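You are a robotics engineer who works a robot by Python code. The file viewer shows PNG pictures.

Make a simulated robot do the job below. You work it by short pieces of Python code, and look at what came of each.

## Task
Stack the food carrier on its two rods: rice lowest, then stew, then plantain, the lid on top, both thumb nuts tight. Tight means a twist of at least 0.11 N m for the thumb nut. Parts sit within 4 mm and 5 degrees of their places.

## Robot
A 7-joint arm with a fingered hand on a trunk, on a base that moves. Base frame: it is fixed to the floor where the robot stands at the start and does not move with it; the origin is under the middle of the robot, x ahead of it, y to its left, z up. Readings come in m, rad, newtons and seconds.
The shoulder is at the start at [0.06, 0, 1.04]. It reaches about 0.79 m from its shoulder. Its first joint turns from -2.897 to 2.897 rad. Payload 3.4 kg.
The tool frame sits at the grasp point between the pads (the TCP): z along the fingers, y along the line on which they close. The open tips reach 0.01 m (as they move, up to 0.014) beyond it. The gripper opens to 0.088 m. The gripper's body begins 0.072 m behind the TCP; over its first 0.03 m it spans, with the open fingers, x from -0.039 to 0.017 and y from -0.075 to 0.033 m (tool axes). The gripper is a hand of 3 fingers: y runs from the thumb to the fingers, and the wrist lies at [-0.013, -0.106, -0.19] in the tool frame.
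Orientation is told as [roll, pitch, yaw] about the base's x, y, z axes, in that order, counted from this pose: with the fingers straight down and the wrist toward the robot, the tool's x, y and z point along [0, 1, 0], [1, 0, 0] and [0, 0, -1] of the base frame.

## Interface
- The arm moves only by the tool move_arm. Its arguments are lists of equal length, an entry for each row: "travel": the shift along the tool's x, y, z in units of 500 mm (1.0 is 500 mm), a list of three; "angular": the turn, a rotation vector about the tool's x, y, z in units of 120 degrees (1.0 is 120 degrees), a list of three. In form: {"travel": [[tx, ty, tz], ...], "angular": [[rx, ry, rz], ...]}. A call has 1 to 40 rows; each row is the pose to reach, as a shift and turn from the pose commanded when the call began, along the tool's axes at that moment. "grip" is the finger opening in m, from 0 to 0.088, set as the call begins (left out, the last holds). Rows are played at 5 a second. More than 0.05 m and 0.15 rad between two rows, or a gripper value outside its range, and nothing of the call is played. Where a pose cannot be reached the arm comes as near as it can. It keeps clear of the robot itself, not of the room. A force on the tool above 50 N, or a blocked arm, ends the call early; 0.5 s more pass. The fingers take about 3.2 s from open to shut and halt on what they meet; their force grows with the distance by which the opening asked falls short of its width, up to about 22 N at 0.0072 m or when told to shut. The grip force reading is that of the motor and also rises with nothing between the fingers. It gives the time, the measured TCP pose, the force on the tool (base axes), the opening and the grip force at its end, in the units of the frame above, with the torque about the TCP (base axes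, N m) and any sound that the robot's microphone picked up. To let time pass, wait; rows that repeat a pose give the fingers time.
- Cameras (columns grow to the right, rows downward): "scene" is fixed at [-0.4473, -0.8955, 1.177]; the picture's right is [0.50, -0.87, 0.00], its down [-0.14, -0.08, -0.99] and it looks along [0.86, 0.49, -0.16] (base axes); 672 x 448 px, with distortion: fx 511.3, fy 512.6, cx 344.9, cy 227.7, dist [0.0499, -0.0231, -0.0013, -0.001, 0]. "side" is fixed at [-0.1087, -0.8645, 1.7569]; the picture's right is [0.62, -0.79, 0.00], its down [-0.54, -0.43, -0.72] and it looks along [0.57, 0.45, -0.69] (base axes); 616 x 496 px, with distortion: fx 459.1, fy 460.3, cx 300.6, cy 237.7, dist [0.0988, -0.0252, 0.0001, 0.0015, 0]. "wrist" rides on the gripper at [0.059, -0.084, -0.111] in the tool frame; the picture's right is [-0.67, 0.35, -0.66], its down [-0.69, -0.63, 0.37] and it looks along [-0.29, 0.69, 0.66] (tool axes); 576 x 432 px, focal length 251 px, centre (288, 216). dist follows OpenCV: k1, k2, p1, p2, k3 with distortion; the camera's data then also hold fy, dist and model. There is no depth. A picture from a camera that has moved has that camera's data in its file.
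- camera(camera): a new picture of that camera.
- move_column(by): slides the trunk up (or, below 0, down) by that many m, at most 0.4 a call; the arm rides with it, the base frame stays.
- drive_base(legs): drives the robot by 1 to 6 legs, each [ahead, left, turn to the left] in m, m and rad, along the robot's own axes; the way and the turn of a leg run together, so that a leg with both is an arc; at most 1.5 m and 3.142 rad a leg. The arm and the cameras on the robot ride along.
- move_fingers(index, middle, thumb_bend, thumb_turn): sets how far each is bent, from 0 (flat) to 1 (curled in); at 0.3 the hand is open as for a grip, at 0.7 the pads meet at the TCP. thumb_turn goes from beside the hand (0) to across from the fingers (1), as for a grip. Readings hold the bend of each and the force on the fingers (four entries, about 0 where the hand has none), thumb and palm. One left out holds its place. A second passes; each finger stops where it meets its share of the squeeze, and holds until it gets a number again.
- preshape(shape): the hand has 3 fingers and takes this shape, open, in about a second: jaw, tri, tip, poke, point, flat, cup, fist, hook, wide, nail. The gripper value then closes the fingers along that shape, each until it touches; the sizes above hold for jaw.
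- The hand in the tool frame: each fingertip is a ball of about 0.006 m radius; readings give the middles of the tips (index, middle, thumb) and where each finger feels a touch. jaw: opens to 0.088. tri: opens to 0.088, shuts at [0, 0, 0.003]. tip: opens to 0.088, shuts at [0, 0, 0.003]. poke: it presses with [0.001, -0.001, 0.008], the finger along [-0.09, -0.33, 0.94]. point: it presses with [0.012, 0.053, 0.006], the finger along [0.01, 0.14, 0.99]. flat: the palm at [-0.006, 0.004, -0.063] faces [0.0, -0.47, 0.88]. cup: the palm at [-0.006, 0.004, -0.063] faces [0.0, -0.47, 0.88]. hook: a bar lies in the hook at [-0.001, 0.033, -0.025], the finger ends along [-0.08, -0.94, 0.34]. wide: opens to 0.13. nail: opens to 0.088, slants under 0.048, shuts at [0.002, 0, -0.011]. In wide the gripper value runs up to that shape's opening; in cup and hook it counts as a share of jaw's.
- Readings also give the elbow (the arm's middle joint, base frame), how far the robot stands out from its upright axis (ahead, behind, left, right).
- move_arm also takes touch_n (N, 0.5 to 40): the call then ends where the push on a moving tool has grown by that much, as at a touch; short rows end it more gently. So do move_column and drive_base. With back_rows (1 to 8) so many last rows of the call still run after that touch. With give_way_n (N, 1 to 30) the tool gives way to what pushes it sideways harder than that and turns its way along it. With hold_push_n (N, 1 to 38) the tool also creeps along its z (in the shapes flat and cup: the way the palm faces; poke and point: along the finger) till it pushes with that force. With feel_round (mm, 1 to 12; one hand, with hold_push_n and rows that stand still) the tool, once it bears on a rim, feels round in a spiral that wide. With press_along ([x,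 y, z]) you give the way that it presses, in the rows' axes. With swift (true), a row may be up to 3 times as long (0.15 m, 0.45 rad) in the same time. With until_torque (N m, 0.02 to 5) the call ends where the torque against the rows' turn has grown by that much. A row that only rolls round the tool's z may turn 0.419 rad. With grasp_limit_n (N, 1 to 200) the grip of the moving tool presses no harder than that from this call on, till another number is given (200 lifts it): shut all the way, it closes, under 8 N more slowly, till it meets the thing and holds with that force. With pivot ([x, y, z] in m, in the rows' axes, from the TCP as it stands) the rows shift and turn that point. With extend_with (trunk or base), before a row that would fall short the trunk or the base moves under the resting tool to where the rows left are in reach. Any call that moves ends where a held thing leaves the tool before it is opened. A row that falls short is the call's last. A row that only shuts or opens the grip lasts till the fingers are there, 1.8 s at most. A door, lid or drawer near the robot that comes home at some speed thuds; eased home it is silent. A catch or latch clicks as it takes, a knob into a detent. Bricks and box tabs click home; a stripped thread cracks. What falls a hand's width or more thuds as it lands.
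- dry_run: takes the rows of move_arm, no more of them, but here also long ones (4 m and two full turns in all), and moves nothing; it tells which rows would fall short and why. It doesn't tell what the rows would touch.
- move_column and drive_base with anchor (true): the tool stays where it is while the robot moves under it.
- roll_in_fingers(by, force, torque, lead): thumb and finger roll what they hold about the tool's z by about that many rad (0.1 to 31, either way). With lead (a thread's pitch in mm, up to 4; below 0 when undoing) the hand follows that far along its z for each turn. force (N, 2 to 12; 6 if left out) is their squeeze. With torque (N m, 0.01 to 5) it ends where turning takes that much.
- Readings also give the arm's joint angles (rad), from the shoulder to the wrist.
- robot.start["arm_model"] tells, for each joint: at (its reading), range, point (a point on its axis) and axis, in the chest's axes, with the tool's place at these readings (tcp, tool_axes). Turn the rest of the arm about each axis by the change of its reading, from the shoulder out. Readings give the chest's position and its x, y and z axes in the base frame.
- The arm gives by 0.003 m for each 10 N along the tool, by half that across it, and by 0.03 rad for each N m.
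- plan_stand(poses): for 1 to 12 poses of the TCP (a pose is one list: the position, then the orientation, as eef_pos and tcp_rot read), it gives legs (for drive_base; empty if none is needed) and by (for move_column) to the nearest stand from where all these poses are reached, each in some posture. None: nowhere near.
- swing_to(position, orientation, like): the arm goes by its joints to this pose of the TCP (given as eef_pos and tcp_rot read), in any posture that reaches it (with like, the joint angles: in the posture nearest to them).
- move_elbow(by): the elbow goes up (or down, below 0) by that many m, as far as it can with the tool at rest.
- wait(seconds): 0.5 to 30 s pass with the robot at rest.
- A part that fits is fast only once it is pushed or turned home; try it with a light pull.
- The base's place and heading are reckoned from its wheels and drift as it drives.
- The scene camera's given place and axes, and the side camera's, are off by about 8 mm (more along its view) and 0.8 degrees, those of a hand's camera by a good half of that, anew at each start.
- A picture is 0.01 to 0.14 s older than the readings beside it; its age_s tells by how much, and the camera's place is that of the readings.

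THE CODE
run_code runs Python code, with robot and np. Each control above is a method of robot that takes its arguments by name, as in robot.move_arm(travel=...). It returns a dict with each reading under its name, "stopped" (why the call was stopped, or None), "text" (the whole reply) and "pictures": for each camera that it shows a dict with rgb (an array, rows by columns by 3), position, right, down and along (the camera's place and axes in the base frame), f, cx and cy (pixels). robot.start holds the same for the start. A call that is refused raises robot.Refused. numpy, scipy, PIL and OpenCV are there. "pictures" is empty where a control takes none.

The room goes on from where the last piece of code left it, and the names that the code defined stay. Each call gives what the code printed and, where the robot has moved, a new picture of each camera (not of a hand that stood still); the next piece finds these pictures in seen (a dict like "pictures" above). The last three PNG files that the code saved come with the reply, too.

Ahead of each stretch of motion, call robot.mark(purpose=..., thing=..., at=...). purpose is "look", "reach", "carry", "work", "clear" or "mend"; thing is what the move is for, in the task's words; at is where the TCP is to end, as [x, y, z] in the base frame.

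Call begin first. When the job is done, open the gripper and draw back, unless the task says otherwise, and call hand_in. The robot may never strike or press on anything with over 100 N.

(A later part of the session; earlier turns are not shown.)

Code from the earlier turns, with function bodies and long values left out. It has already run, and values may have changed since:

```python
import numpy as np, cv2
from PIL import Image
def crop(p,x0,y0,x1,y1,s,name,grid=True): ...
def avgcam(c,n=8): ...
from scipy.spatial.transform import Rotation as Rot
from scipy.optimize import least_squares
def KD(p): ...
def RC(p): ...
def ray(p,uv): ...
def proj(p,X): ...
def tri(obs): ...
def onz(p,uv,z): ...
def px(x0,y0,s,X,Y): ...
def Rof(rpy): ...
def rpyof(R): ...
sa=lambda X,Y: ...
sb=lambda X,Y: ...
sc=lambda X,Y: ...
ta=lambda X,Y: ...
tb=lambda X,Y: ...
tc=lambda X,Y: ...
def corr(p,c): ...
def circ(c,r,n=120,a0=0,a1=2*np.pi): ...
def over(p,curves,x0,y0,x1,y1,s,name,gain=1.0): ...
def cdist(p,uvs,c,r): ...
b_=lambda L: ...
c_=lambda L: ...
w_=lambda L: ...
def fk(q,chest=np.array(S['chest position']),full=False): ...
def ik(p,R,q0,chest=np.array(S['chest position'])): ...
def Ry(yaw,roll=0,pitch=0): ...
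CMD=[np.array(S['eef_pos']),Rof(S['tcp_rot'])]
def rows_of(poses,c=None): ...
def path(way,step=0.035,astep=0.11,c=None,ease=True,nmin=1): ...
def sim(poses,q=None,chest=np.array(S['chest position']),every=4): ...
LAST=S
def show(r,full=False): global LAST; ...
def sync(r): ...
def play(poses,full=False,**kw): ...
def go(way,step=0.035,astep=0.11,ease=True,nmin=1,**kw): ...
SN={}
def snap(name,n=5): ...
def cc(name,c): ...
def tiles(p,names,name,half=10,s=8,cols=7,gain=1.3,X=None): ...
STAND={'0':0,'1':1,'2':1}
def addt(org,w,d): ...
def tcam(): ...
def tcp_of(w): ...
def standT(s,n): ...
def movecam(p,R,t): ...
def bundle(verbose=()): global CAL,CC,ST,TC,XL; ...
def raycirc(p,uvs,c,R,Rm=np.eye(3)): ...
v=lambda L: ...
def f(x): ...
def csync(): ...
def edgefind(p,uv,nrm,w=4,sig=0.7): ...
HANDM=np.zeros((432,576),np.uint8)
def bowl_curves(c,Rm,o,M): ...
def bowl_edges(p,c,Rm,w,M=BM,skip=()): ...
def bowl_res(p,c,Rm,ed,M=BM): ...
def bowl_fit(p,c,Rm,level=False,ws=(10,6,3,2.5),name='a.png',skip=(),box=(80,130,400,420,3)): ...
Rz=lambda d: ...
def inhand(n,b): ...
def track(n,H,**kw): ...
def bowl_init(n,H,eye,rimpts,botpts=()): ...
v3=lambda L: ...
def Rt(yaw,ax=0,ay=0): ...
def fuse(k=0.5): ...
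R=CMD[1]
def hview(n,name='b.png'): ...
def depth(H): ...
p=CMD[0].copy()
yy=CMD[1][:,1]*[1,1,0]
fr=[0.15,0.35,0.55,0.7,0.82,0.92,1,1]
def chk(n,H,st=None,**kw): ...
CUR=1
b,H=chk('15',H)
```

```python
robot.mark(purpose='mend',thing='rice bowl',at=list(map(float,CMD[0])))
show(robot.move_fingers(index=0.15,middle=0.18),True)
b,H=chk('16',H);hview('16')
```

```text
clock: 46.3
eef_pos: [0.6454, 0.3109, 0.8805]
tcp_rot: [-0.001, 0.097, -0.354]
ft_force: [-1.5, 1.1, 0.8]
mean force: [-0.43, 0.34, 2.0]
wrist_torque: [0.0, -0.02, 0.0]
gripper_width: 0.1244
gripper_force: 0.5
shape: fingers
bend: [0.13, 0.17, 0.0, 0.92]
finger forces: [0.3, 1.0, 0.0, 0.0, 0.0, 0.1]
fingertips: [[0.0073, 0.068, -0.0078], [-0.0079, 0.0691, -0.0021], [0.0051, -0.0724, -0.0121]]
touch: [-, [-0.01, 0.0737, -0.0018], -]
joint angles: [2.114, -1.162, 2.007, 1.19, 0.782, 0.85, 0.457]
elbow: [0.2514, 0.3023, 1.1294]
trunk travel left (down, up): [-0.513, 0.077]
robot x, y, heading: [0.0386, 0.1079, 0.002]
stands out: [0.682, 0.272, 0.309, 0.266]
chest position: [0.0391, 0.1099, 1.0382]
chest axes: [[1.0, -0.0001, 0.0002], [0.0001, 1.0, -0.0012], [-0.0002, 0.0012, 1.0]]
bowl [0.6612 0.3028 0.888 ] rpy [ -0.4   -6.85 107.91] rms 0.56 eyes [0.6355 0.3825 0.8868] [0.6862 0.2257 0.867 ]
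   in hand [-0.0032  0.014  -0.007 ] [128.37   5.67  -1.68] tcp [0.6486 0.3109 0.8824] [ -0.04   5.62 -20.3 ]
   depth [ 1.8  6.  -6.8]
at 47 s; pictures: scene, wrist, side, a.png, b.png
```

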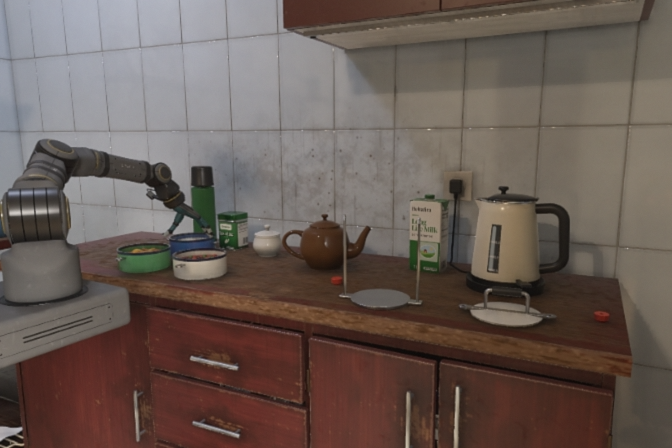

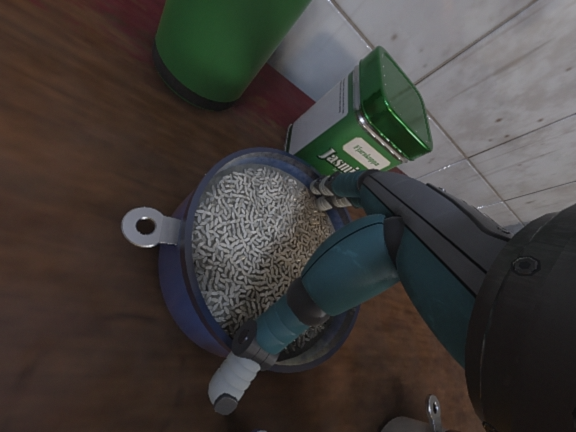

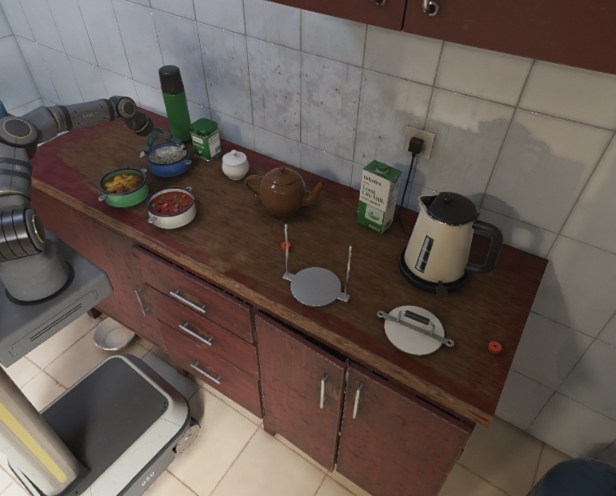

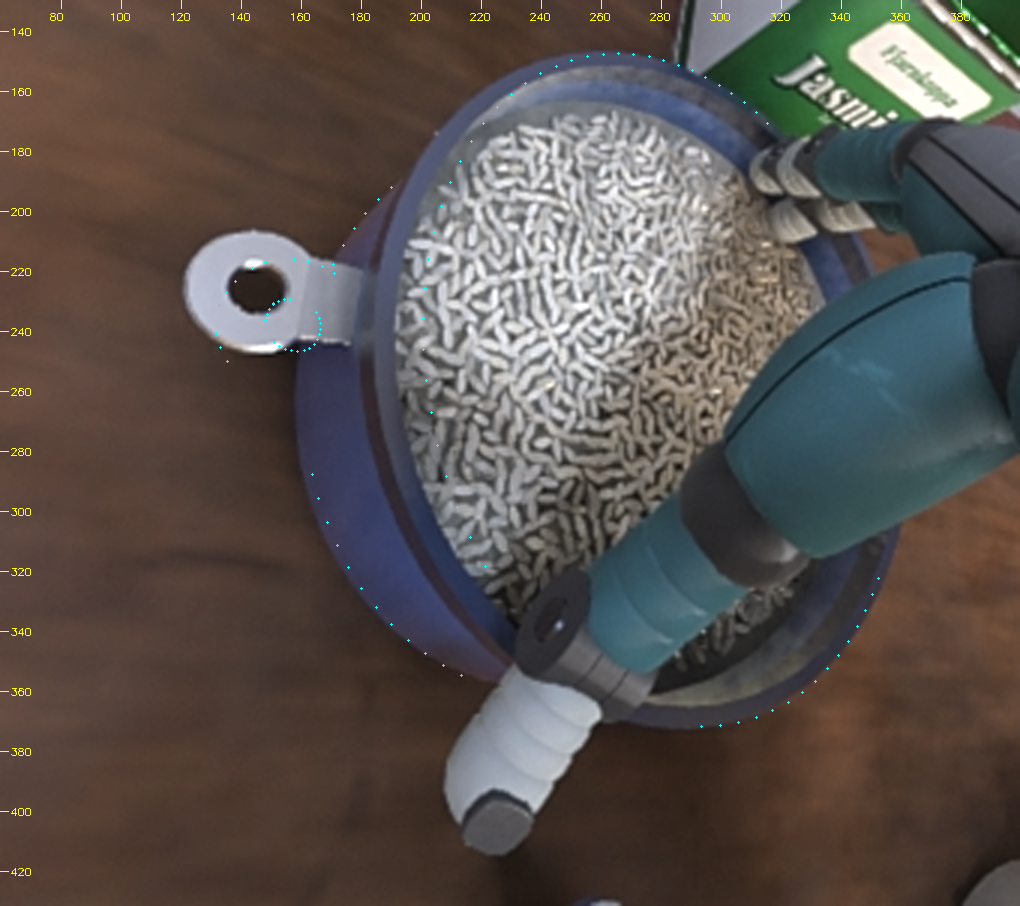

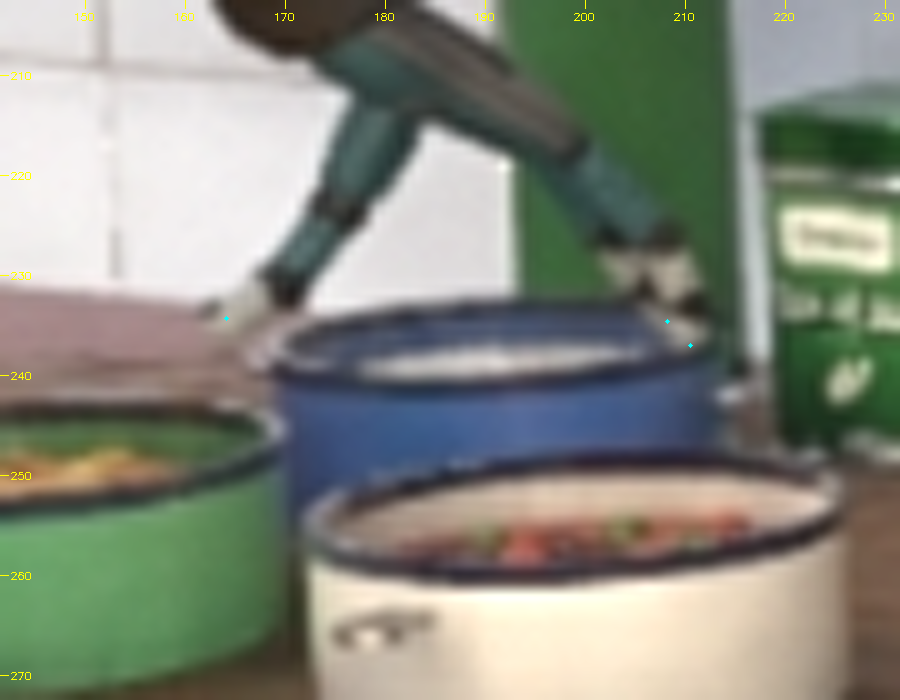

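```python
v4=lambda L:[np.array(px(60,130,3,*a)) for a in L]
H=bowl_init('16',H,v4([(257,287)])[0],v4([(450,125),(520,68),(610,50),(700,80),(870,640),(800,708),(700,729),(410,195)]),v4([(297,420),(330,540),(400,630),(480,676)]))
b,H=track('16',H,ws=(4,3,2.5),name=None)
fuse(0.8)
robot.mark(purpose='mend',thing='rice bowl',at=[0.603,0.338,0.875])
yy=CMD[1][:,1]*[1,1,0]
go([(CMD[0]-yy*0.003+[0,0,0.012],CMD[1]),(CMD[0]-yy*0.02+[0,0,0.05],Rt(-25,-3))],step=0.015)
show(robot.preshape(shape='jaw'))
go([([0.612,0.332,0.945],Rt(-30,-15))],step=0.004,astep=0.035,grip=0.03,full=True)
snap('17');STAND['17']=1
b,H=track('17',inhand('17',b),box=(60,100,400,400,3));hview('17')
u=proj(cc('17','side'),CMD[0]).astype(int);_=crop(np.clip(SN['17']['side']['rgb']*1.5,0,255),u[0]-50,u[1]-40,u[0]+40,u[1]+40,10,'c.png')
```

```text
bowl [0.6603 0.3073 0.888 ] rpy [  0.1   -0.47 102.93] rms 0.14 eyes [0.6417 0.3883 0.8775] [0.6789 0.2265 0.8762]
   in hand [ 0.0007  0.0117 -0.0068] [123.22   0.38  -5.27] tcp [0.6486 0.3109 0.8824] [ -0.04   5.62 -20.3 ]
   fuse d [-0.1  0.5  0.6] [-0.02  0.1   0.22]
t 48.4 stop None pos [0.6277, 0.3166, 0.9314] rot [  0.17  -2.86 -25.04] F [0.3, 0.0, 0.0] T [0.0, -0.03, -0.03] w 0.1203 0.1 ff [0.0, 0.1, 0.0, 0.0, 0.0, 0.1]
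   cmd [0.6283 0.3177 0.9313] [  0.  -3. -25.] q [1.897, -1.129, 1.836, 1.346, 0.707, 0.819, 0.599]
t 49.3 stop None pos [0.6277, 0.3169, 0.9312] rot [  0.06  -2.86 -25.04] F [0.8, 0.1, -0.7] T [-0.03, 0.0, 0.01] w 0.0811 0.2 ff [0.0, 0.0, 0.1, 0.0, 0.0, 0.0]
   cmd [0.6283 0.3177 0.9313] [  0.  -3. -25.] q [1.899, -1.131, 1.836, 1.342, 0.707, 0.822, 0.6]
clock: 51.8
eef_pos: [0.6105, 0.3316, 0.9447]
tcp_rot: [0.002, -0.262, -0.524]
ft_force: [-0.3, -0.3, 0.3]
wrist_torque: [-0.01, 0.0, -0.02]
gripper_width: 0.0302
gripper_force: 0.0
shape: jaw
bend: [0.56, 0.57, 0.57, 1.0]
finger forces: [0.0, 0.1, 0.0, 0.0, 0.1, 0.1]
fingertips: [[0.0053, 0.021, 0.0034], [-0.0088, 0.0212, 0.0034], [-0.0002, -0.0214, 0.003]]
joint angles: [1.696, -1.258, 1.703, 1.443, 0.599, 0.77, 0.864]
elbow: [0.1628, 0.3539, 1.1179]
joints allow a turn about the tool's z of: [0.873, -1.047]
trunk travel left (down, up): [-0.513, 0.077]
robot x, y, heading: [0.0387, 0.1079, 0.002]
stands out: [0.608, 0.272, 0.36, 0.266]
chest position: [0.0392, 0.1106, 1.0411]
chest axes: [[1.0, -0.0001, 0.0003], [0.0001, 1.0, -0.0013], [-0.0003, 0.0013, 1.0]]
bowl [0.6578 0.305  0.8856] rpy [ -3.     0.05 101.45] rms 0.25 eyes [0.6419 0.3865 0.8743] [0.6748 0.2238 0.8745]
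   in hand [0.0005 0.0347 0.0716] [131.39   1.99  12.75] tcp [0.6124 0.3306 0.9458] [ -0.04 -15.04 -29.96]
at 52 s; pictures: scene, wrist, side, a.png, b.png, c.png
```

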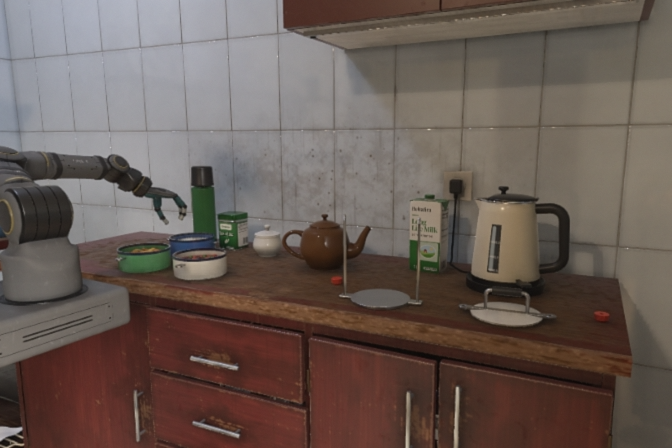

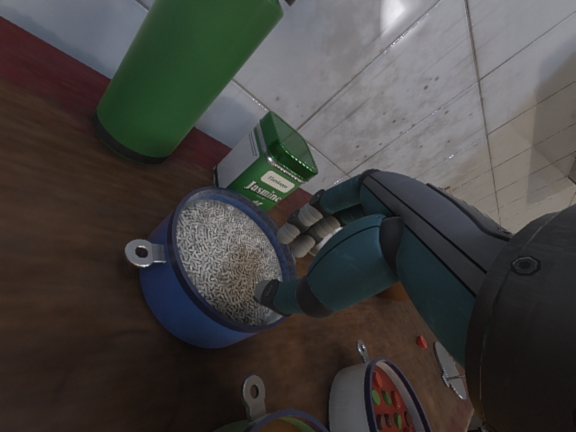

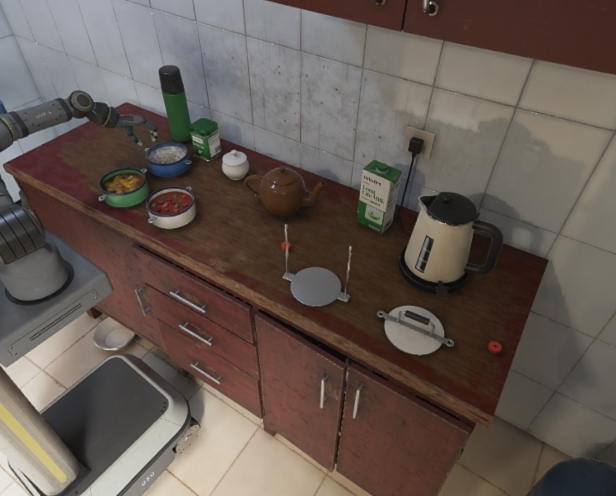

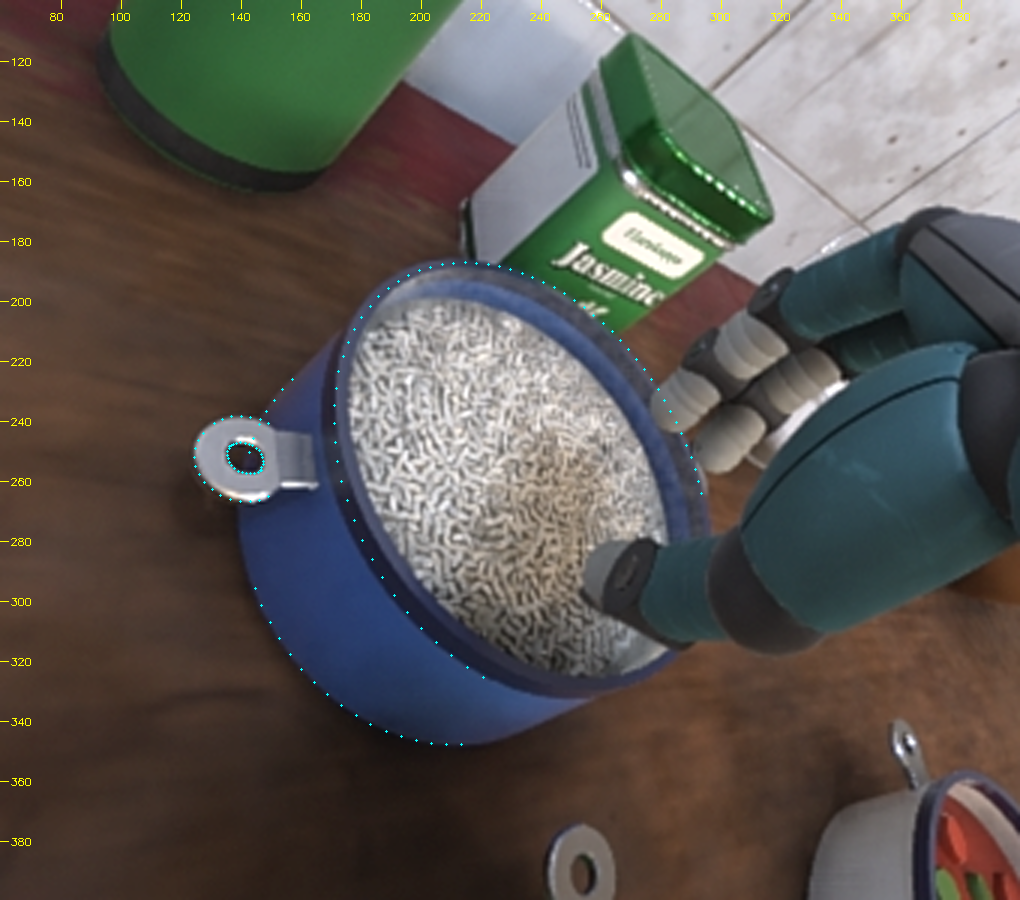

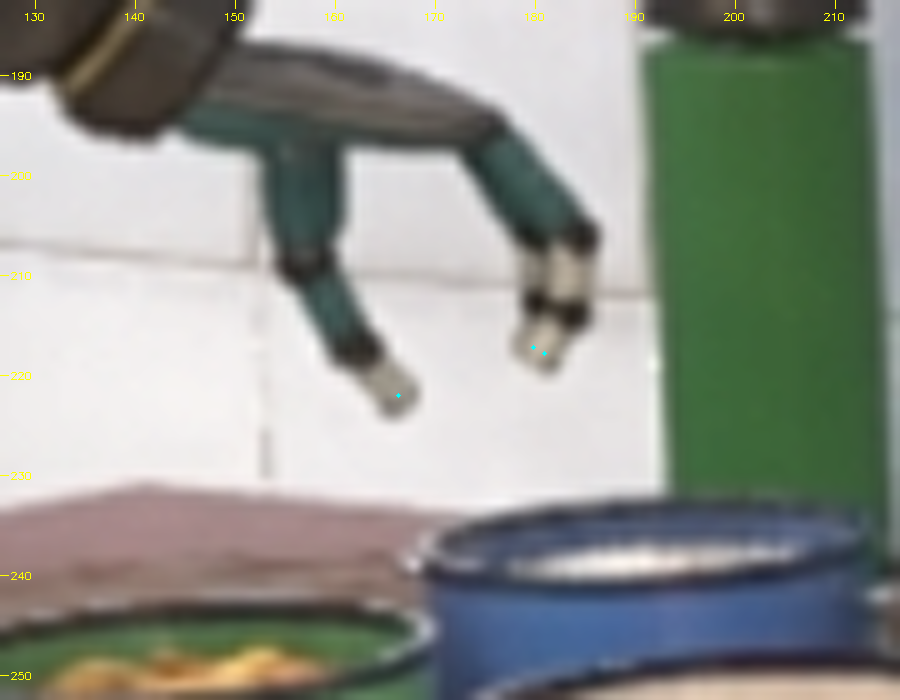

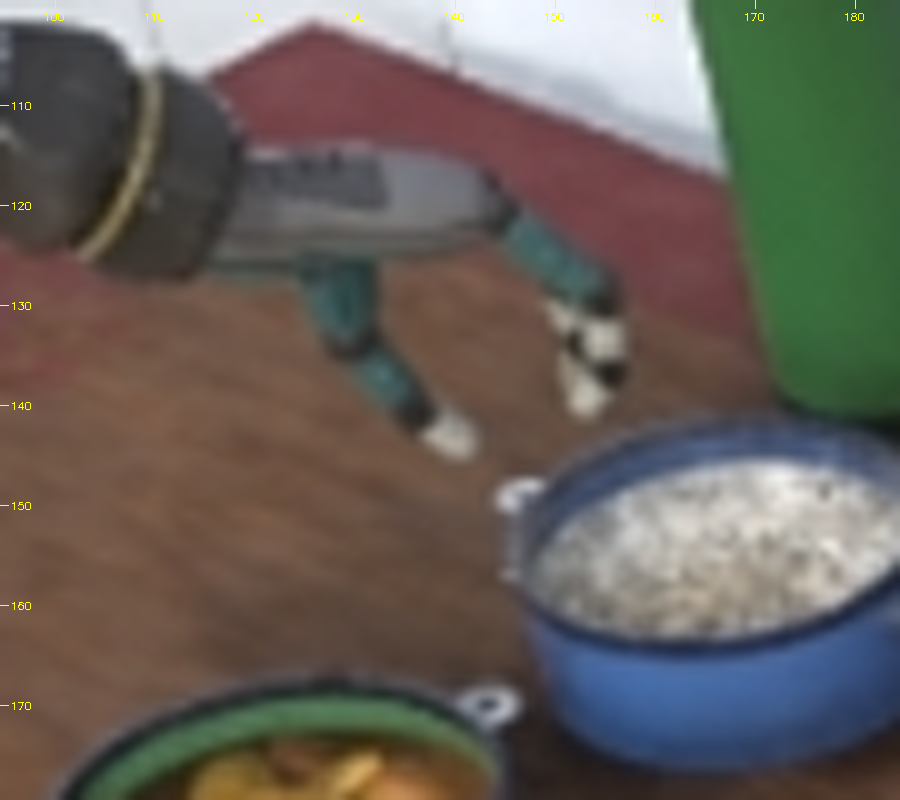

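```python
b,H=track('17',inhand('17',(np.array([0.6595,0.307,0.8875]),Rz(103))),level=True,name=None)
def chest(): return np.array(LAST['chest position'])
def pinch(c,psi,phi=35,dep=0.0075):
    d=np.array([np.cos(np.radians(psi)),np.sin(np.radians(psi)),0]); R=Rt(psi,-phi)
    ft=np.array(c)-d*(0.0655-0.0058-0.0005)-[0,0,dep]
    yf=(0.0058+0.0025+0.0068)/np.cos(np.radians(phi))/2-0.0005
    return ft-R@np.array([-0.0017,yf,0.0032]),R
G=pinch([0.6595,0.307,0.8872],-30);print(G[0])
Pl=pinch([0.53,-0.411,0.891],-31.5);print(Pl[0])
for n,t in dict(cam=[0.06,-0.09,-0.115],hous=[-0.0127,-0.043,-0.106],ring=[-0.0127,-0.0636,-0.134],wrist=[-0.0127,-0.106,-0.19]).items(): print(n,G[0]+G[1]@t)
w1=path([(G[0]+[0.003,-0.002,0.025],G[1]),G],step=0.02)
w2=path([(G[0]+[0,0,0.08],G[1]),([0.56,0.0,1.04],G[1]),(Pl[0]+[0,0,0.2],Pl[1])],c=G,step=0.045)
w3=path([Pl],c=w2[-1],step=0.045)
q=sim(w1+w2+w3,chest=chest(),every=3)
print(robot.dry_run(**rows_of(w1+w2+w3))['text'])
# outline of the wrist parts in the start picture
p,R=tcp_of(SN['0']['wrist'])
def onplane(pc,uv,P,n):
    o,d=ray(pc,uv);return o+d*((P-o)@n)/(d@n)
for n,uv,x in [('cam low',(78,92),0.065),('cam back',(63,80),0.07),('hous low',(131,105),-0.0127),('hous low2',(116,96),-0.0127),('link',(96,68),-0.0127),('fore',(60,62),-0.0127)]:
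    t=R.T@(onplane(CC['scene'],uv,p+R@[x,0,0],R[:,0])-p); print(n,t,G[0]+G[1]@t)
```

```text
bowl [0.6586 0.3065 0.8884] rpy [  0.     0.   102.86] rms 0.24 eyes [0.6402 0.3874 0.8772] [0.6771 0.2255 0.8772]
   in hand [0.0022 0.0355 0.0689] [132.83   0.04  15.04] tcp [0.6124 0.3306 0.9458] [ -0.04 -15.04 -29.96]
[0.6013 0.3426 0.8773]
[ 0.4728 -0.3739  0.8811]
cam [0.5103 0.4644 0.9199]
hous [0.5118 0.3796 0.9395]
ring [0.4833 0.396  0.9506]
wrist [0.4254 0.4295 0.9722]
0 [0.6113 0.333  0.9422] [ 1.68 -1.29  1.69  1.46  0.59  0.75  0.89] 0.0 elbow [0.16 0.36 1.11]
3 [0.6055 0.3395 0.9106] [ 1.56 -1.46  1.75  1.54  0.29  0.6   1.32] 0.0 elbow [0.13 0.37 1.07]
6 [0.6013 0.3426 0.8773] [ 1.57 -1.46  1.88  1.53 -0.02  0.58  1.65] 0.0 elbow [0.13 0.37 1.06]
9 [0.6011 0.341  0.9646] [ 1.54 -1.26  1.8   1.56 -0.08  0.62  1.5 ] 0.0 elbow [0.13 0.36 1.11]
12 [0.5883 0.2218 1.0101] [ 1.45 -1.07  1.63  1.97 -0.16  0.31  1.37] 0.0 elbow [0.11 0.34 1.16]
15 [0.573  0.0928 1.0281] [ 1.54 -0.91  1.48  2.23 -0.28 -0.03  1.25] 0.0 elbow [0.13 0.31 1.2 ]
18 [ 0.554  -0.0358  1.0454] [ 1.8  -0.67  1.37  2.29 -0.49 -0.32  1.1 ] 0.0 elbow [0.17 0.25 1.25]
21 [ 0.5281 -0.1633  1.0629] [ 2.29 -0.36  1.52  2.15 -0.79 -0.46  1.02] 0.0 elbow [0.19 0.16 1.29]
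24 [ 0.4964 -0.2899  1.0759] [ 2.85 -0.8   1.57  1.92 -0.94 -0.9   1.48] 0.0175 elbow [0.29 0.13 1.22]
25 [ 0.4848 -0.3319  1.0789] [ 2.85 -0.77  1.57  1.92 -0.94 -0.8   1.44] 0.0475 elbow [0.28 0.13 1.23]
26 [ 0.4768 -0.3599  1.0805] [ 2.85 -0.75  1.57  1.92 -0.93 -0.74  1.41] 0.0681 elbow [0.28 0.13 1.23]
27 [ 0.4728 -0.3739  1.0811] [ 2.85 -0.73  1.57  1.92 -0.93 -0.71  1.39] 0.0786 elbow [0.28 0.13 1.23]
28 [ 0.4728 -0.3739  1.0678] [ 2.85 -0.79  1.57  1.94 -0.87 -0.73  1.39] 0.0805 elbow [0.29 0.13 1.22]
29 [ 0.4728 -0.3739  1.0411] [ 2.85 -0.94  1.57  1.98 -0.75 -0.78  1.4 ] 0.0843 elbow [0.31 0.14 1.2 ]
30 [ 0.4728 -0.3739  1.0011] [ 2.85 -1.22  1.57  2.02 -0.54 -0.86  1.48] 0.0891 elbow [0.34 0.15 1.13]
31 [ 0.4728 -0.3739  0.9611] [ 2.85 -1.46  1.6   2.04 -0.35 -0.9   1.55] 0.0913 elbow [0.36 0.15 1.07]
32 [ 0.4728 -0.3739  0.9211] [ 2.85 -1.46  1.69  2.04 -0.27 -0.87  1.47] 0.0947 elbow [0.36 0.15 1.07]
33 [ 0.4728 -0.3739  0.8945] [ 2.85 -1.46  1.75  2.04 -0.22 -0.85  1.41] 0.0984 elbow [0.36 0.15 1.06]
34 [ 0.4728 -0.3739  0.8811] [ 2.85 -1.46  1.78  2.04 -0.2  -0.84  1.38] 0.1007 elbow [0.36 0.15 1.06]
would fall short: row 25, 26, 27, 28, 29, 30, 31, 32, 33, 34, 35 (row 25: joint 1 at its end (1 is at the shoulder); short by 0.024 m and 0.0 rad; another posture of the arm reaches the last pose; with extend_with the robot looks for a place from which the rows are in reach)
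fingertips at the last pose, as now bent (base frame): [[0.49, -0.379, 0.888], [0.482, -0.391, 0.888], [0.458, -0.366, 0.864]]
cam low [ 0.065  -0.0892 -0.1121] [0.5148 0.4675 0.918 ]
cam back [ 0.07   -0.106  -0.1271] [0.498  0.4831 0.9206]
hous low [-0.0127 -0.0636 -0.0933] [0.5035 0.3844 0.9173]
hous low2 [-0.0127 -0.0859 -0.1039] [0.4824 0.3966 0.9132]
link [-0.0127 -0.1114 -0.1373] [0.4477 0.4166 0.9259]
fore [-0.0127 -0.1585 -0.1389] [0.4135 0.4363 0.9002]
at 52 s; pictures: scene, wrist, side
```

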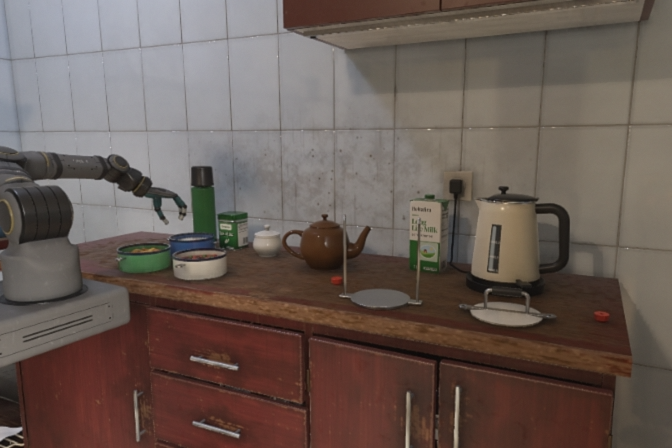

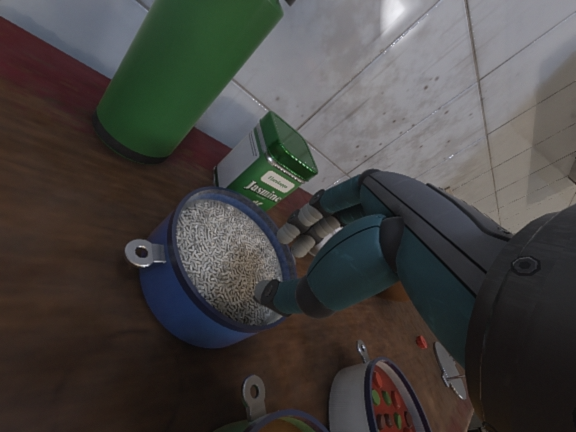

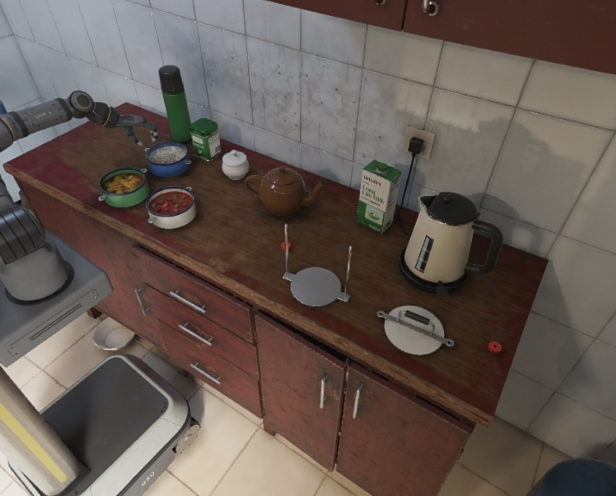

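```python
bc=np.array([0.6585,0.3075,0.887]);G=pinch(bc,-30)
robot.mark(purpose='reach',thing='rice bowl',at=list(map(float,G[0])))
go([(G[0]+[0.001,0,0.028],G[1]),G],step=0.012,astep=0.08)
if max(LAST['finger forces'])<1:
    play([G],grip=0.0,full=True)
HANDM[:]=0
cv2.fillPoly(HANDM,[np.array([(262,250),(285,210),(365,160),(576,160),(576,432),(460,432),(400,295),(330,325),(280,315),(258,285)])],1)
snap('18',3);STAND['18']=1
b,H=track('18',inhand('18',(bc,Rz(103))),box=(60,100,400,400,3));hview('18');print(depth(H))
```

```text
t 54.0 stop None pos [0.5981, 0.3426, 0.877] rot [  0.06 -34.84 -30.08] F [0.4, -0.7, 0.0] T [-0.01, 0.01, 0.03] w 0.0302 0.0 ff [0.1, 0.1, 0.0, 0.1, 0.0, 0.0]
   cmd [0.6003 0.3431 0.8771] [  0. -35. -30.] q [1.562, -1.452, 1.88, 1.531, -0.014, 0.583, 1.642]
clock: 55.7
eef_pos: [0.5992, 0.343, 0.876]
tcp_rot: [0.0, -0.603, -0.525]
ft_force: [-0.9, -0.9, -0.4]
mean force: [0.29, -0.12, 0.21]
wrist_torque: [0.08, 0.13, 0.0]
gripper_width: 0.0041
gripper_force: 22.5
shape: jaw
bend: [0.7, 0.69, 0.69, 1.0]
finger forces: [13.4, 5.7, 0.0, 0.0, 19.9, 0.1]
fingertips: [[0.0041, 0.0066, 0.0027], [-0.0081, 0.007, 0.0033], [0.0006, -0.0054, 0.0004]]
touch: [[0.0054, 0.007, -0.0033], [-0.0094, 0.004, 0.0007], [-0.0003, -0.0018, 0.0033]]
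joint angles: [1.564, -1.45, 1.883, 1.529, -0.012, 0.583, 1.639]
elbow: [0.1303, 0.3649, 1.0599]
joints allow a turn about the tool's z of: [1.047, -3.316]
trunk travel left (down, up): [-0.513, 0.077]
robot x, y, heading: [0.0387, 0.1079, 0.002]
stands out: [0.579, 0.272, 0.383, 0.266]
chest position: [0.0393, 0.1107, 1.0407]
chest axes: [[1.0, -0.0001, 0.0002], [0.0001, 1.0, -0.0014], [-0.0002, 0.0014, 1.0]]
bowl [0.6498 0.3113 0.8905] rpy [  2.63  -0.65 103.46] rms 0.32 eyes [0.6299 0.392  0.8802] [0.6686 0.2306 0.8784]
   in hand [-0.0016  0.0558  0.022 ] [133.48  -1.32  36.88] tcp [0.6   0.342 0.877] [ -0.02 -34.52 -30.02]
[13.9 14.5 19.4]
at 56 s; pictures: scene, wrist, side, a.png, b.png
```

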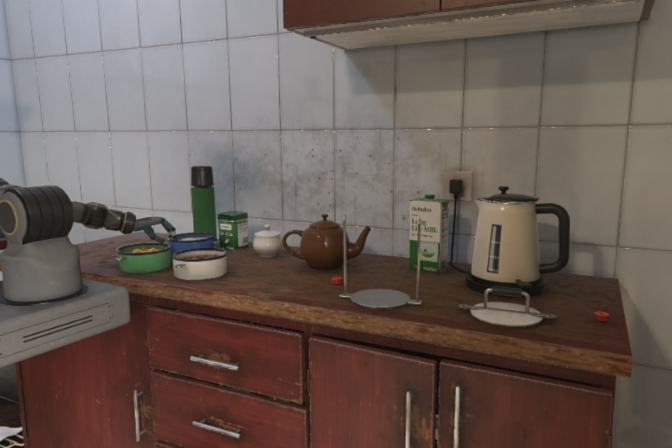

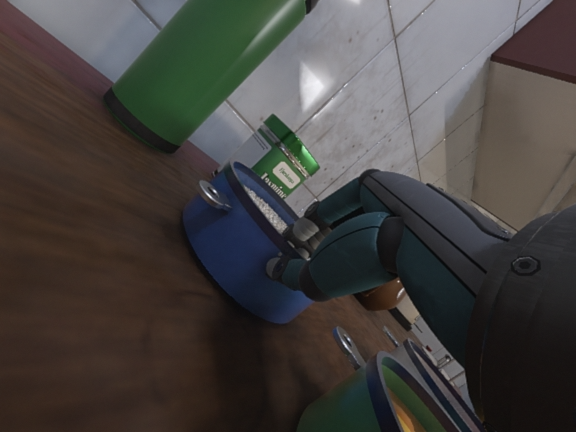

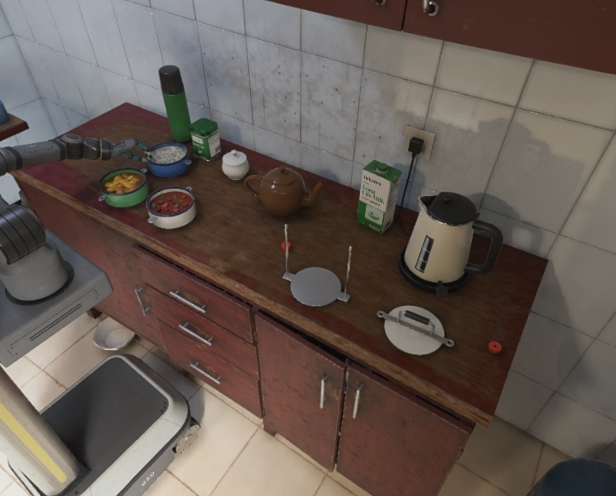

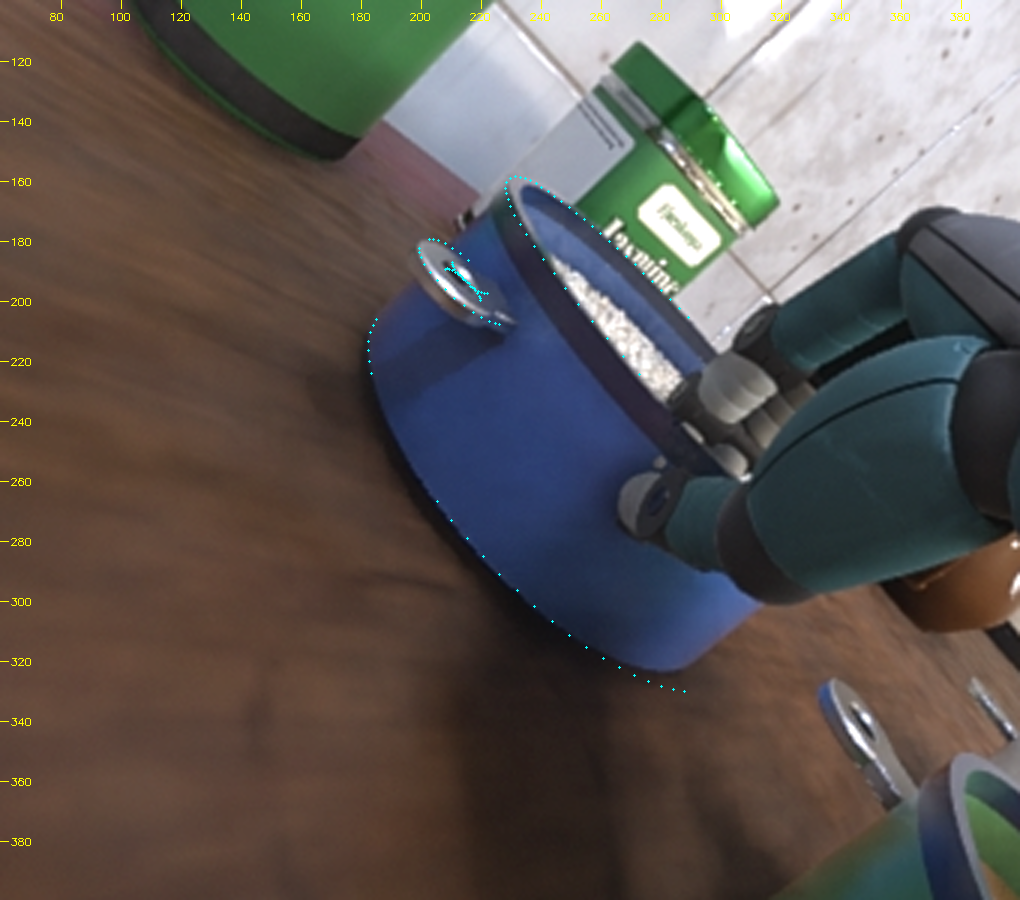

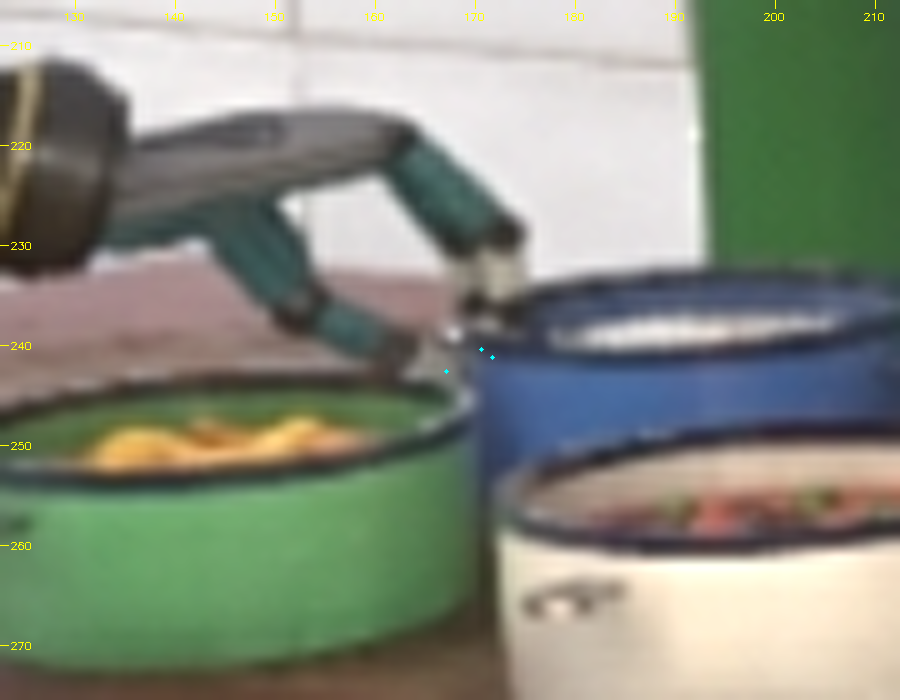

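```python
robot.mark(purpose='carry',thing='rice bowl',at=[0.473,-0.374,0.881])
go([(CMD[0]+[0,0,0.025],CMD[1])],step=0.006,full=True)
snap('19',3);STAND['19']=1
hview('19');_=crop(np.clip(SN['19']['wrist']['rgb']*2.2,0,255),130,130,370,370,4,'a.png')
```

```text
clock: 57.7
eef_pos: [0.5995, 0.3438, 0.9023]
tcp_rot: [0.004, -0.604, -0.524]
ft_force: [-0.8, -0.3, -4.3]
wrist_torque: [0.11, 0.28, 0.02]
gripper_width: 0.0035
gripper_force: 22.0
shape: jaw
bend: [0.7, 0.67, 0.69, 1.0]
finger forces: [16.6, 9.4, 0.1, 0.1, 25.0, 0.0]
fingertips: [[0.0041, 0.0066, 0.0027], [-0.0104, 0.0094, 0.0026], [-0.0014, -0.0057, 0.0006]]
touch: [[0.0039, 0.0089, -0.0053], [-0.0115, 0.0069, 0.0005], [-0.0019, -0.0031, 0.0027]]
joint angles: [1.587, -1.299, 1.951, 1.546, -0.248, 0.6, 1.744]
elbow: [0.1333, 0.3606, 1.0989]
joints allow a turn about the tool's z of: [1.222, -3.316]
trunk travel left (down, up): [-0.513, 0.077]
robot x, y, heading: [0.0387, 0.1079, 0.002]
stands out: [0.579, 0.272, 0.383, 0.266]
chest position: [0.0396, 0.11, 1.0394]
chest axes: [[1.0, -0.0001, 0.0], [0.0001, 1.0, -0.0015], [0.0, 0.0015, 1.0]]
at 58 s; pictures: scene, wrist, side, b.png, a.png
```

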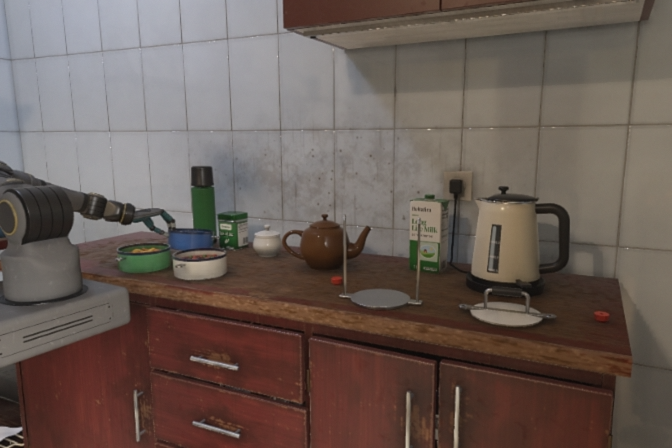

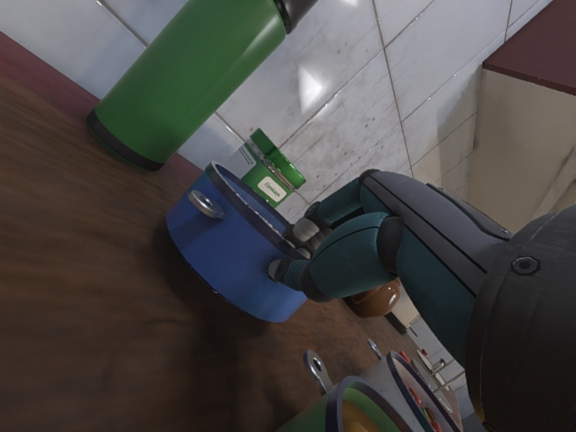

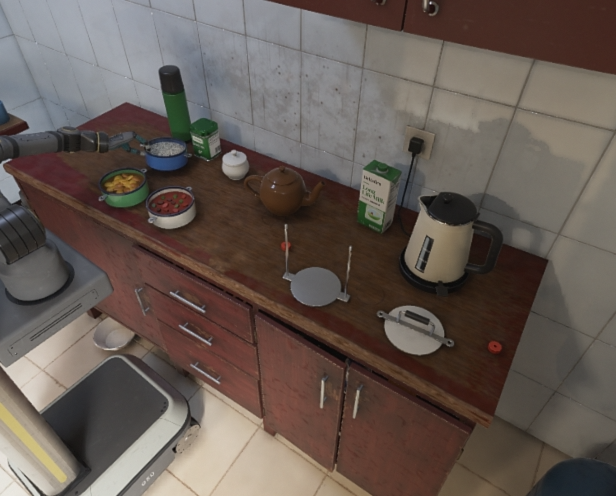

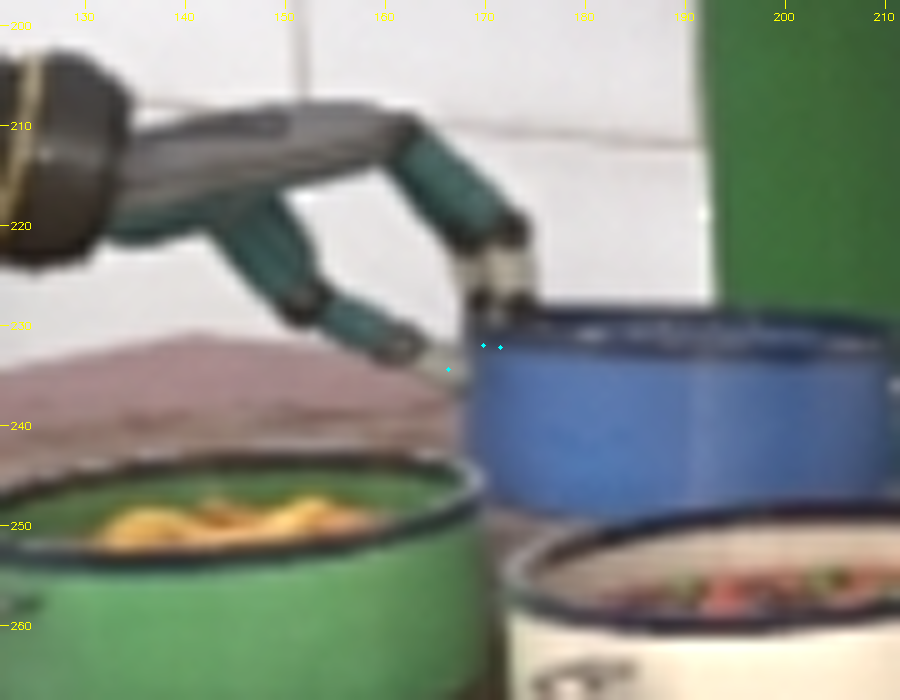

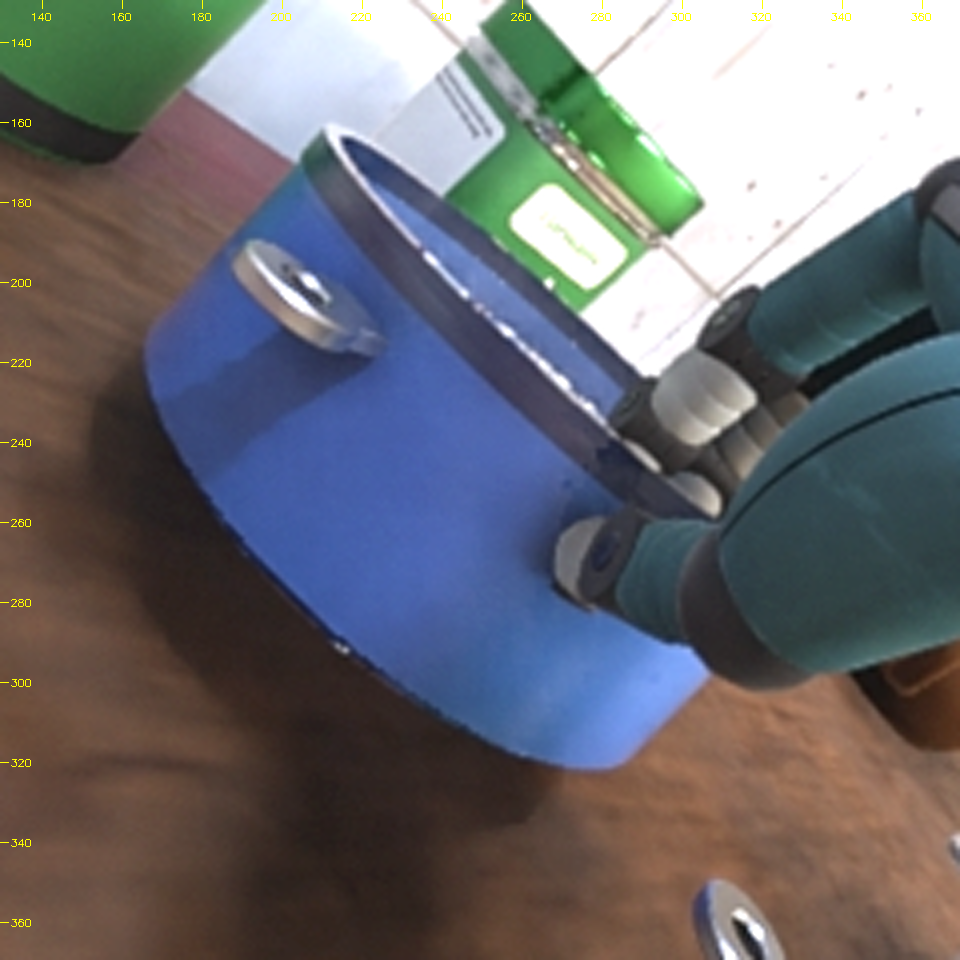

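```python
from scipy.spatial import ConvexHull
M2=dict(Rt=0.0684,zt=0.0010,zb=-0.005,R=0.068,z1=-0.047,R2=0.066,z2=-0.0505,ex=0.083,ez=-0.0112,et=0.003,eo=0.0099)
_a=np.radians(np.arange(0,360,3.));_e=np.stack([np.cos(_a),np.sin(_a),0*_a],1)
def hull(uv): return uv[ConvexHull(uv).vertices]
def shapes(p,c,Rm,M):
    W=lambda P:proj(p,c+P@Rm.T); C=lambda r,z,x=0,k=1:_e[::k]*r+[x,0,z]
    return dict(body=hull(W(np.vstack([C(M['Rt'],M['zt']),C(M['R'],M['z1']),C(M['R2'],M['z2'])]))),
      eye=hull(W(np.vstack([C(M['eo'],M['ez'],M['ex'],3),C(M['eo'],M['ez']-M['et'],M['ex'],3)]))),band=hull(W(C(M['Rt'],M['zb']))))
def sdist(poly,e):
    t=np.roll(poly,-1,0)-poly; n=np.stack([t[:,1],-t[:,0]],1); n/=np.linalg.norm(n,axis=1)[:,None]
    return (e@n.T-(poly*n).sum(1)).max(1)
def samp(poly,ds):
    P=np.vstack([poly,poly[:1]]);L=np.r_[0,np.cumsum(np.linalg.norm(np.diff(P,axis=0),axis=1))]; s=np.arange(0,L[-1],ds)
    f=lambda s:np.stack([np.interp(s%L[-1],L,P[:,0]),np.interp(s%L[-1],L,P[:,1])],1)
    t=f(s+.7)-f(s-.7); t/=np.linalg.norm(t,axis=1)[:,None]; return f(s),np.stack([t[:,1],-t[:,0]],1)
HOPEN=np.zeros((432,576),np.uint8)
cv2.fillPoly(HOPEN,[np.array([(290,200),(300,180),(365,160),(576,160),(576,432),(460,432),(400,295),(340,325),(305,365),(240,385),(212,360),(225,325),(290,275),(300,250),(320,228),(295,228)])],1)
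def edges2(p,c,Rm,w,M,mask=None):
    sh=shapes(p,c,Rm,M);res={};hh,ww=p['rgb'].shape[:2]
    for k,poly in sh.items():
        uv,n=samp(poly,2 if (k=='eye' or mask is None) else 3)
        ok=(uv[:,0]>5)&(uv[:,0]<ww-6)&(uv[:,1]>5)&(uv[:,1]<hh-6)
        if mask is not None: ui=np.clip(uv.astype(int),0,[575,431]); ok&=mask[ui[:,1],ui[:,0]]==0
        tab=hull(proj(p,c+np.array([[x,y,z] for x in (.068,.077) for y in (-.008,.008) for z in (M['ez'],M['ez']-M['et'])])@Rm.T))
        ok&=sdist(tab,uv)>1.5
        if k!='eye': ok&=sdist(sh['eye'],uv)>3
        if k=='band':
            dn=proj(p,c-Rm[:,2]*.01)-proj(p,c); dn/=np.linalg.norm(dn); ok&=(n@dn>0.5)&(sdist(sh['body'],uv)<-3)
        if mask is None and k!='body': continue
        ii=np.where(ok)[0]
        if len(ii): e,s=edgefind(p,uv[ii],n[ii],w if k=='body' else min(w,4)); res[k]=e[s>2.5]
    return res
def res2(p,c,Rm,ed,M):
    sh=shapes(p,c,Rm,M); return np.concatenate([sdist(sh[k],e) for k,e in ed.items() if len(e)])
def draw2(p,c,Rm,name,M=None,ed=None,gain=2.0,m=25,extra=(),size=900):
    M=M or M2; sh=shapes(p,c,Rm,M); al=np.vstack(list(sh.values())); x0,y0=np.maximum(al.min(0)-m,0).astype(int); x1,y1=np.minimum(al.max(0)+m,p['rgb'].shape[1::-1]).astype(int); s=max(2,int(size/max(x1-x0,y1-y0)))
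    cv=[c+(_e[::8]*r+[sg*M['ex'],0,M['ez']])@Rm.T for sg,r in ((1,.0042),(-1,.0042),(-1,.0099))]+list(extra)
    im=over(p,cv,x0,y0,x1,y1,s,None,gain)
    for k,poly in sh.items():
        for u in (samp(poly,12/s)[0]-[x0,y0]+.5)*s: cv2.circle(im,tuple(map(int,u.round())),1,(0,255,255),-1)
    for k,e in (ed or {}).items():
        for u in (e-[x0,y0]+.5)*s: cv2.circle(im,tuple(map(int,u.round())),1,(255,0,0),-1)
    if name: Image.fromarray(im).save(name); print('   ',name,'box',x0,y0,s)
    return im
def fit2(p,c,Rm,ws=(12,8,5,3,2.5),level=False,mask=None,name='a.png',quiet=False,gain=2.0):
    c=np.array(c,float); mask=HANDM if mask is None else mask
    if level: Rm=Rz(np.degrees(np.arctan2(Rm[1,0],Rm[0,0])))
    mk=np.array([1,1,1,0,0,1]) if level else np.ones(6)
    for w in ws:
        ed=edges2(p,c,Rm,w,M2,mask)
        s=least_squares(lambda x:np.r_[res2(p,c+x[:3],Rot.from_rotvec((x*mk)[3:]).as_matrix()@Rm,ed,M2),x*1],np.zeros(6),loss='cauchy',f_scale=w/6,x_scale=[.001]*3+[.02]*3,max_nfev=30)
        c=c+s.x[:3];Rm=Rot.from_rotvec((s.x*mk)[3:]).as_matrix()@Rm
    if not quiet: print('bowl',c,'rpy',Rot.from_matrix(Rm).as_euler('xyz',degrees=True).round(2),'med',np.sqrt(np.median(s.fun**2)).round(2),'eyes',c+Rm@[.083,0,M2['ez']],c+Rm@[-.083,0,M2['ez']])
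    if name: draw2(p,c,Rm,name,ed=ed,gain=gain)
    return c,Rm
v5=lambda L:np.array([px(130,130,4,*a) for a in L])
w=cc('19','wrist'); c0=bc+[0,0,0.017]
ed=dict(body=v5([(330,125),(420,170),(560,295),(300,160),(200,275),(146,355),(185,462),(340,655),(500,755),(590,770),(690,700)]),eye=v5([(232,262),(255,240),(330,282),(280,325),(335,352)]),band=v5([(340,228),(470,362),(600,480)]))
x=least_squares(lambda x:res2(w,c0+x[:3],Rot.from_rotvec(x[3:]).as_matrix()@Rz(103),ed,M2),np.zeros(6),x_scale=[.001]*3+[.02]*3).x
B={}
B['19']=fit2(w,c0+x[:3],Rot.from_rotvec(x[3:]).as_matrix()@Rz(103),(4,3,2.5))
B['18']=fit2(cc('18','wrist'),bc+[-.001,0,0],Rz(103),(6,4,3,2.5),level=True,name='b.png')
B['17']=fit2(cc('17','wrist'),bc,Rz(103),(4,3,2.5),level=True,name='c.png')
for n,c,a in [('2',[0.656,0.3159,0.8871],92),('4',[0.6563,0.3165,0.8877],92),('10',[0.656,0.3053,0.8866],99.5),('11',[0.6568,0.3076,0.8876],99.6)]: B[n]=fit2(cc(n,'wrist'),c,Rz(a),(3,2.5),True,HOPEN,None)
```

```text
bowl [0.6619 0.3155 0.9053] rpy [  6.81  -2.51 111.15] med 0.21 eyes [0.6306 0.3928 0.8979] [0.6904 0.2382 0.8906]
    a.png box 142 136 4
bowl [0.6574 0.307  0.8868] rpy [  0.     0.   103.06] med 0.17 eyes [0.6387 0.3879 0.8756] [0.6762 0.2261 0.8756]
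    b.png box 158 133 4
bowl [0.6584 0.307  0.8879] rpy [  0.     0.   102.78] med 0.37 eyes [0.64   0.388  0.8767] [0.6767 0.2261 0.8767]
    c.png box 96 161 4
bowl [0.6558 0.3165 0.8874] rpy [ 0.    0.   92.09] med 0.14 eyes [0.6528 0.3994 0.8762] [0.6588 0.2335 0.8762]
bowl [0.656  0.3171 0.8876] rpy [ 0.   0.  92.1] med 0.26 eyes [0.653  0.4001 0.8764] [0.6591 0.2342 0.8764]
bowl [0.6556 0.3058 0.8866] rpy [ 0.    0.   99.54] med 0.27 eyes [0.6419 0.3877 0.8754] [0.6694 0.224  0.8754]
bowl [0.6564 0.3081 0.8876] rpy [ 0.    0.   99.66] med 0.22 eyes [0.6425 0.3899 0.8764] [0.6703 0.2263 0.8764]
at 58 s; pictures: a.png, b.png, c.png
```

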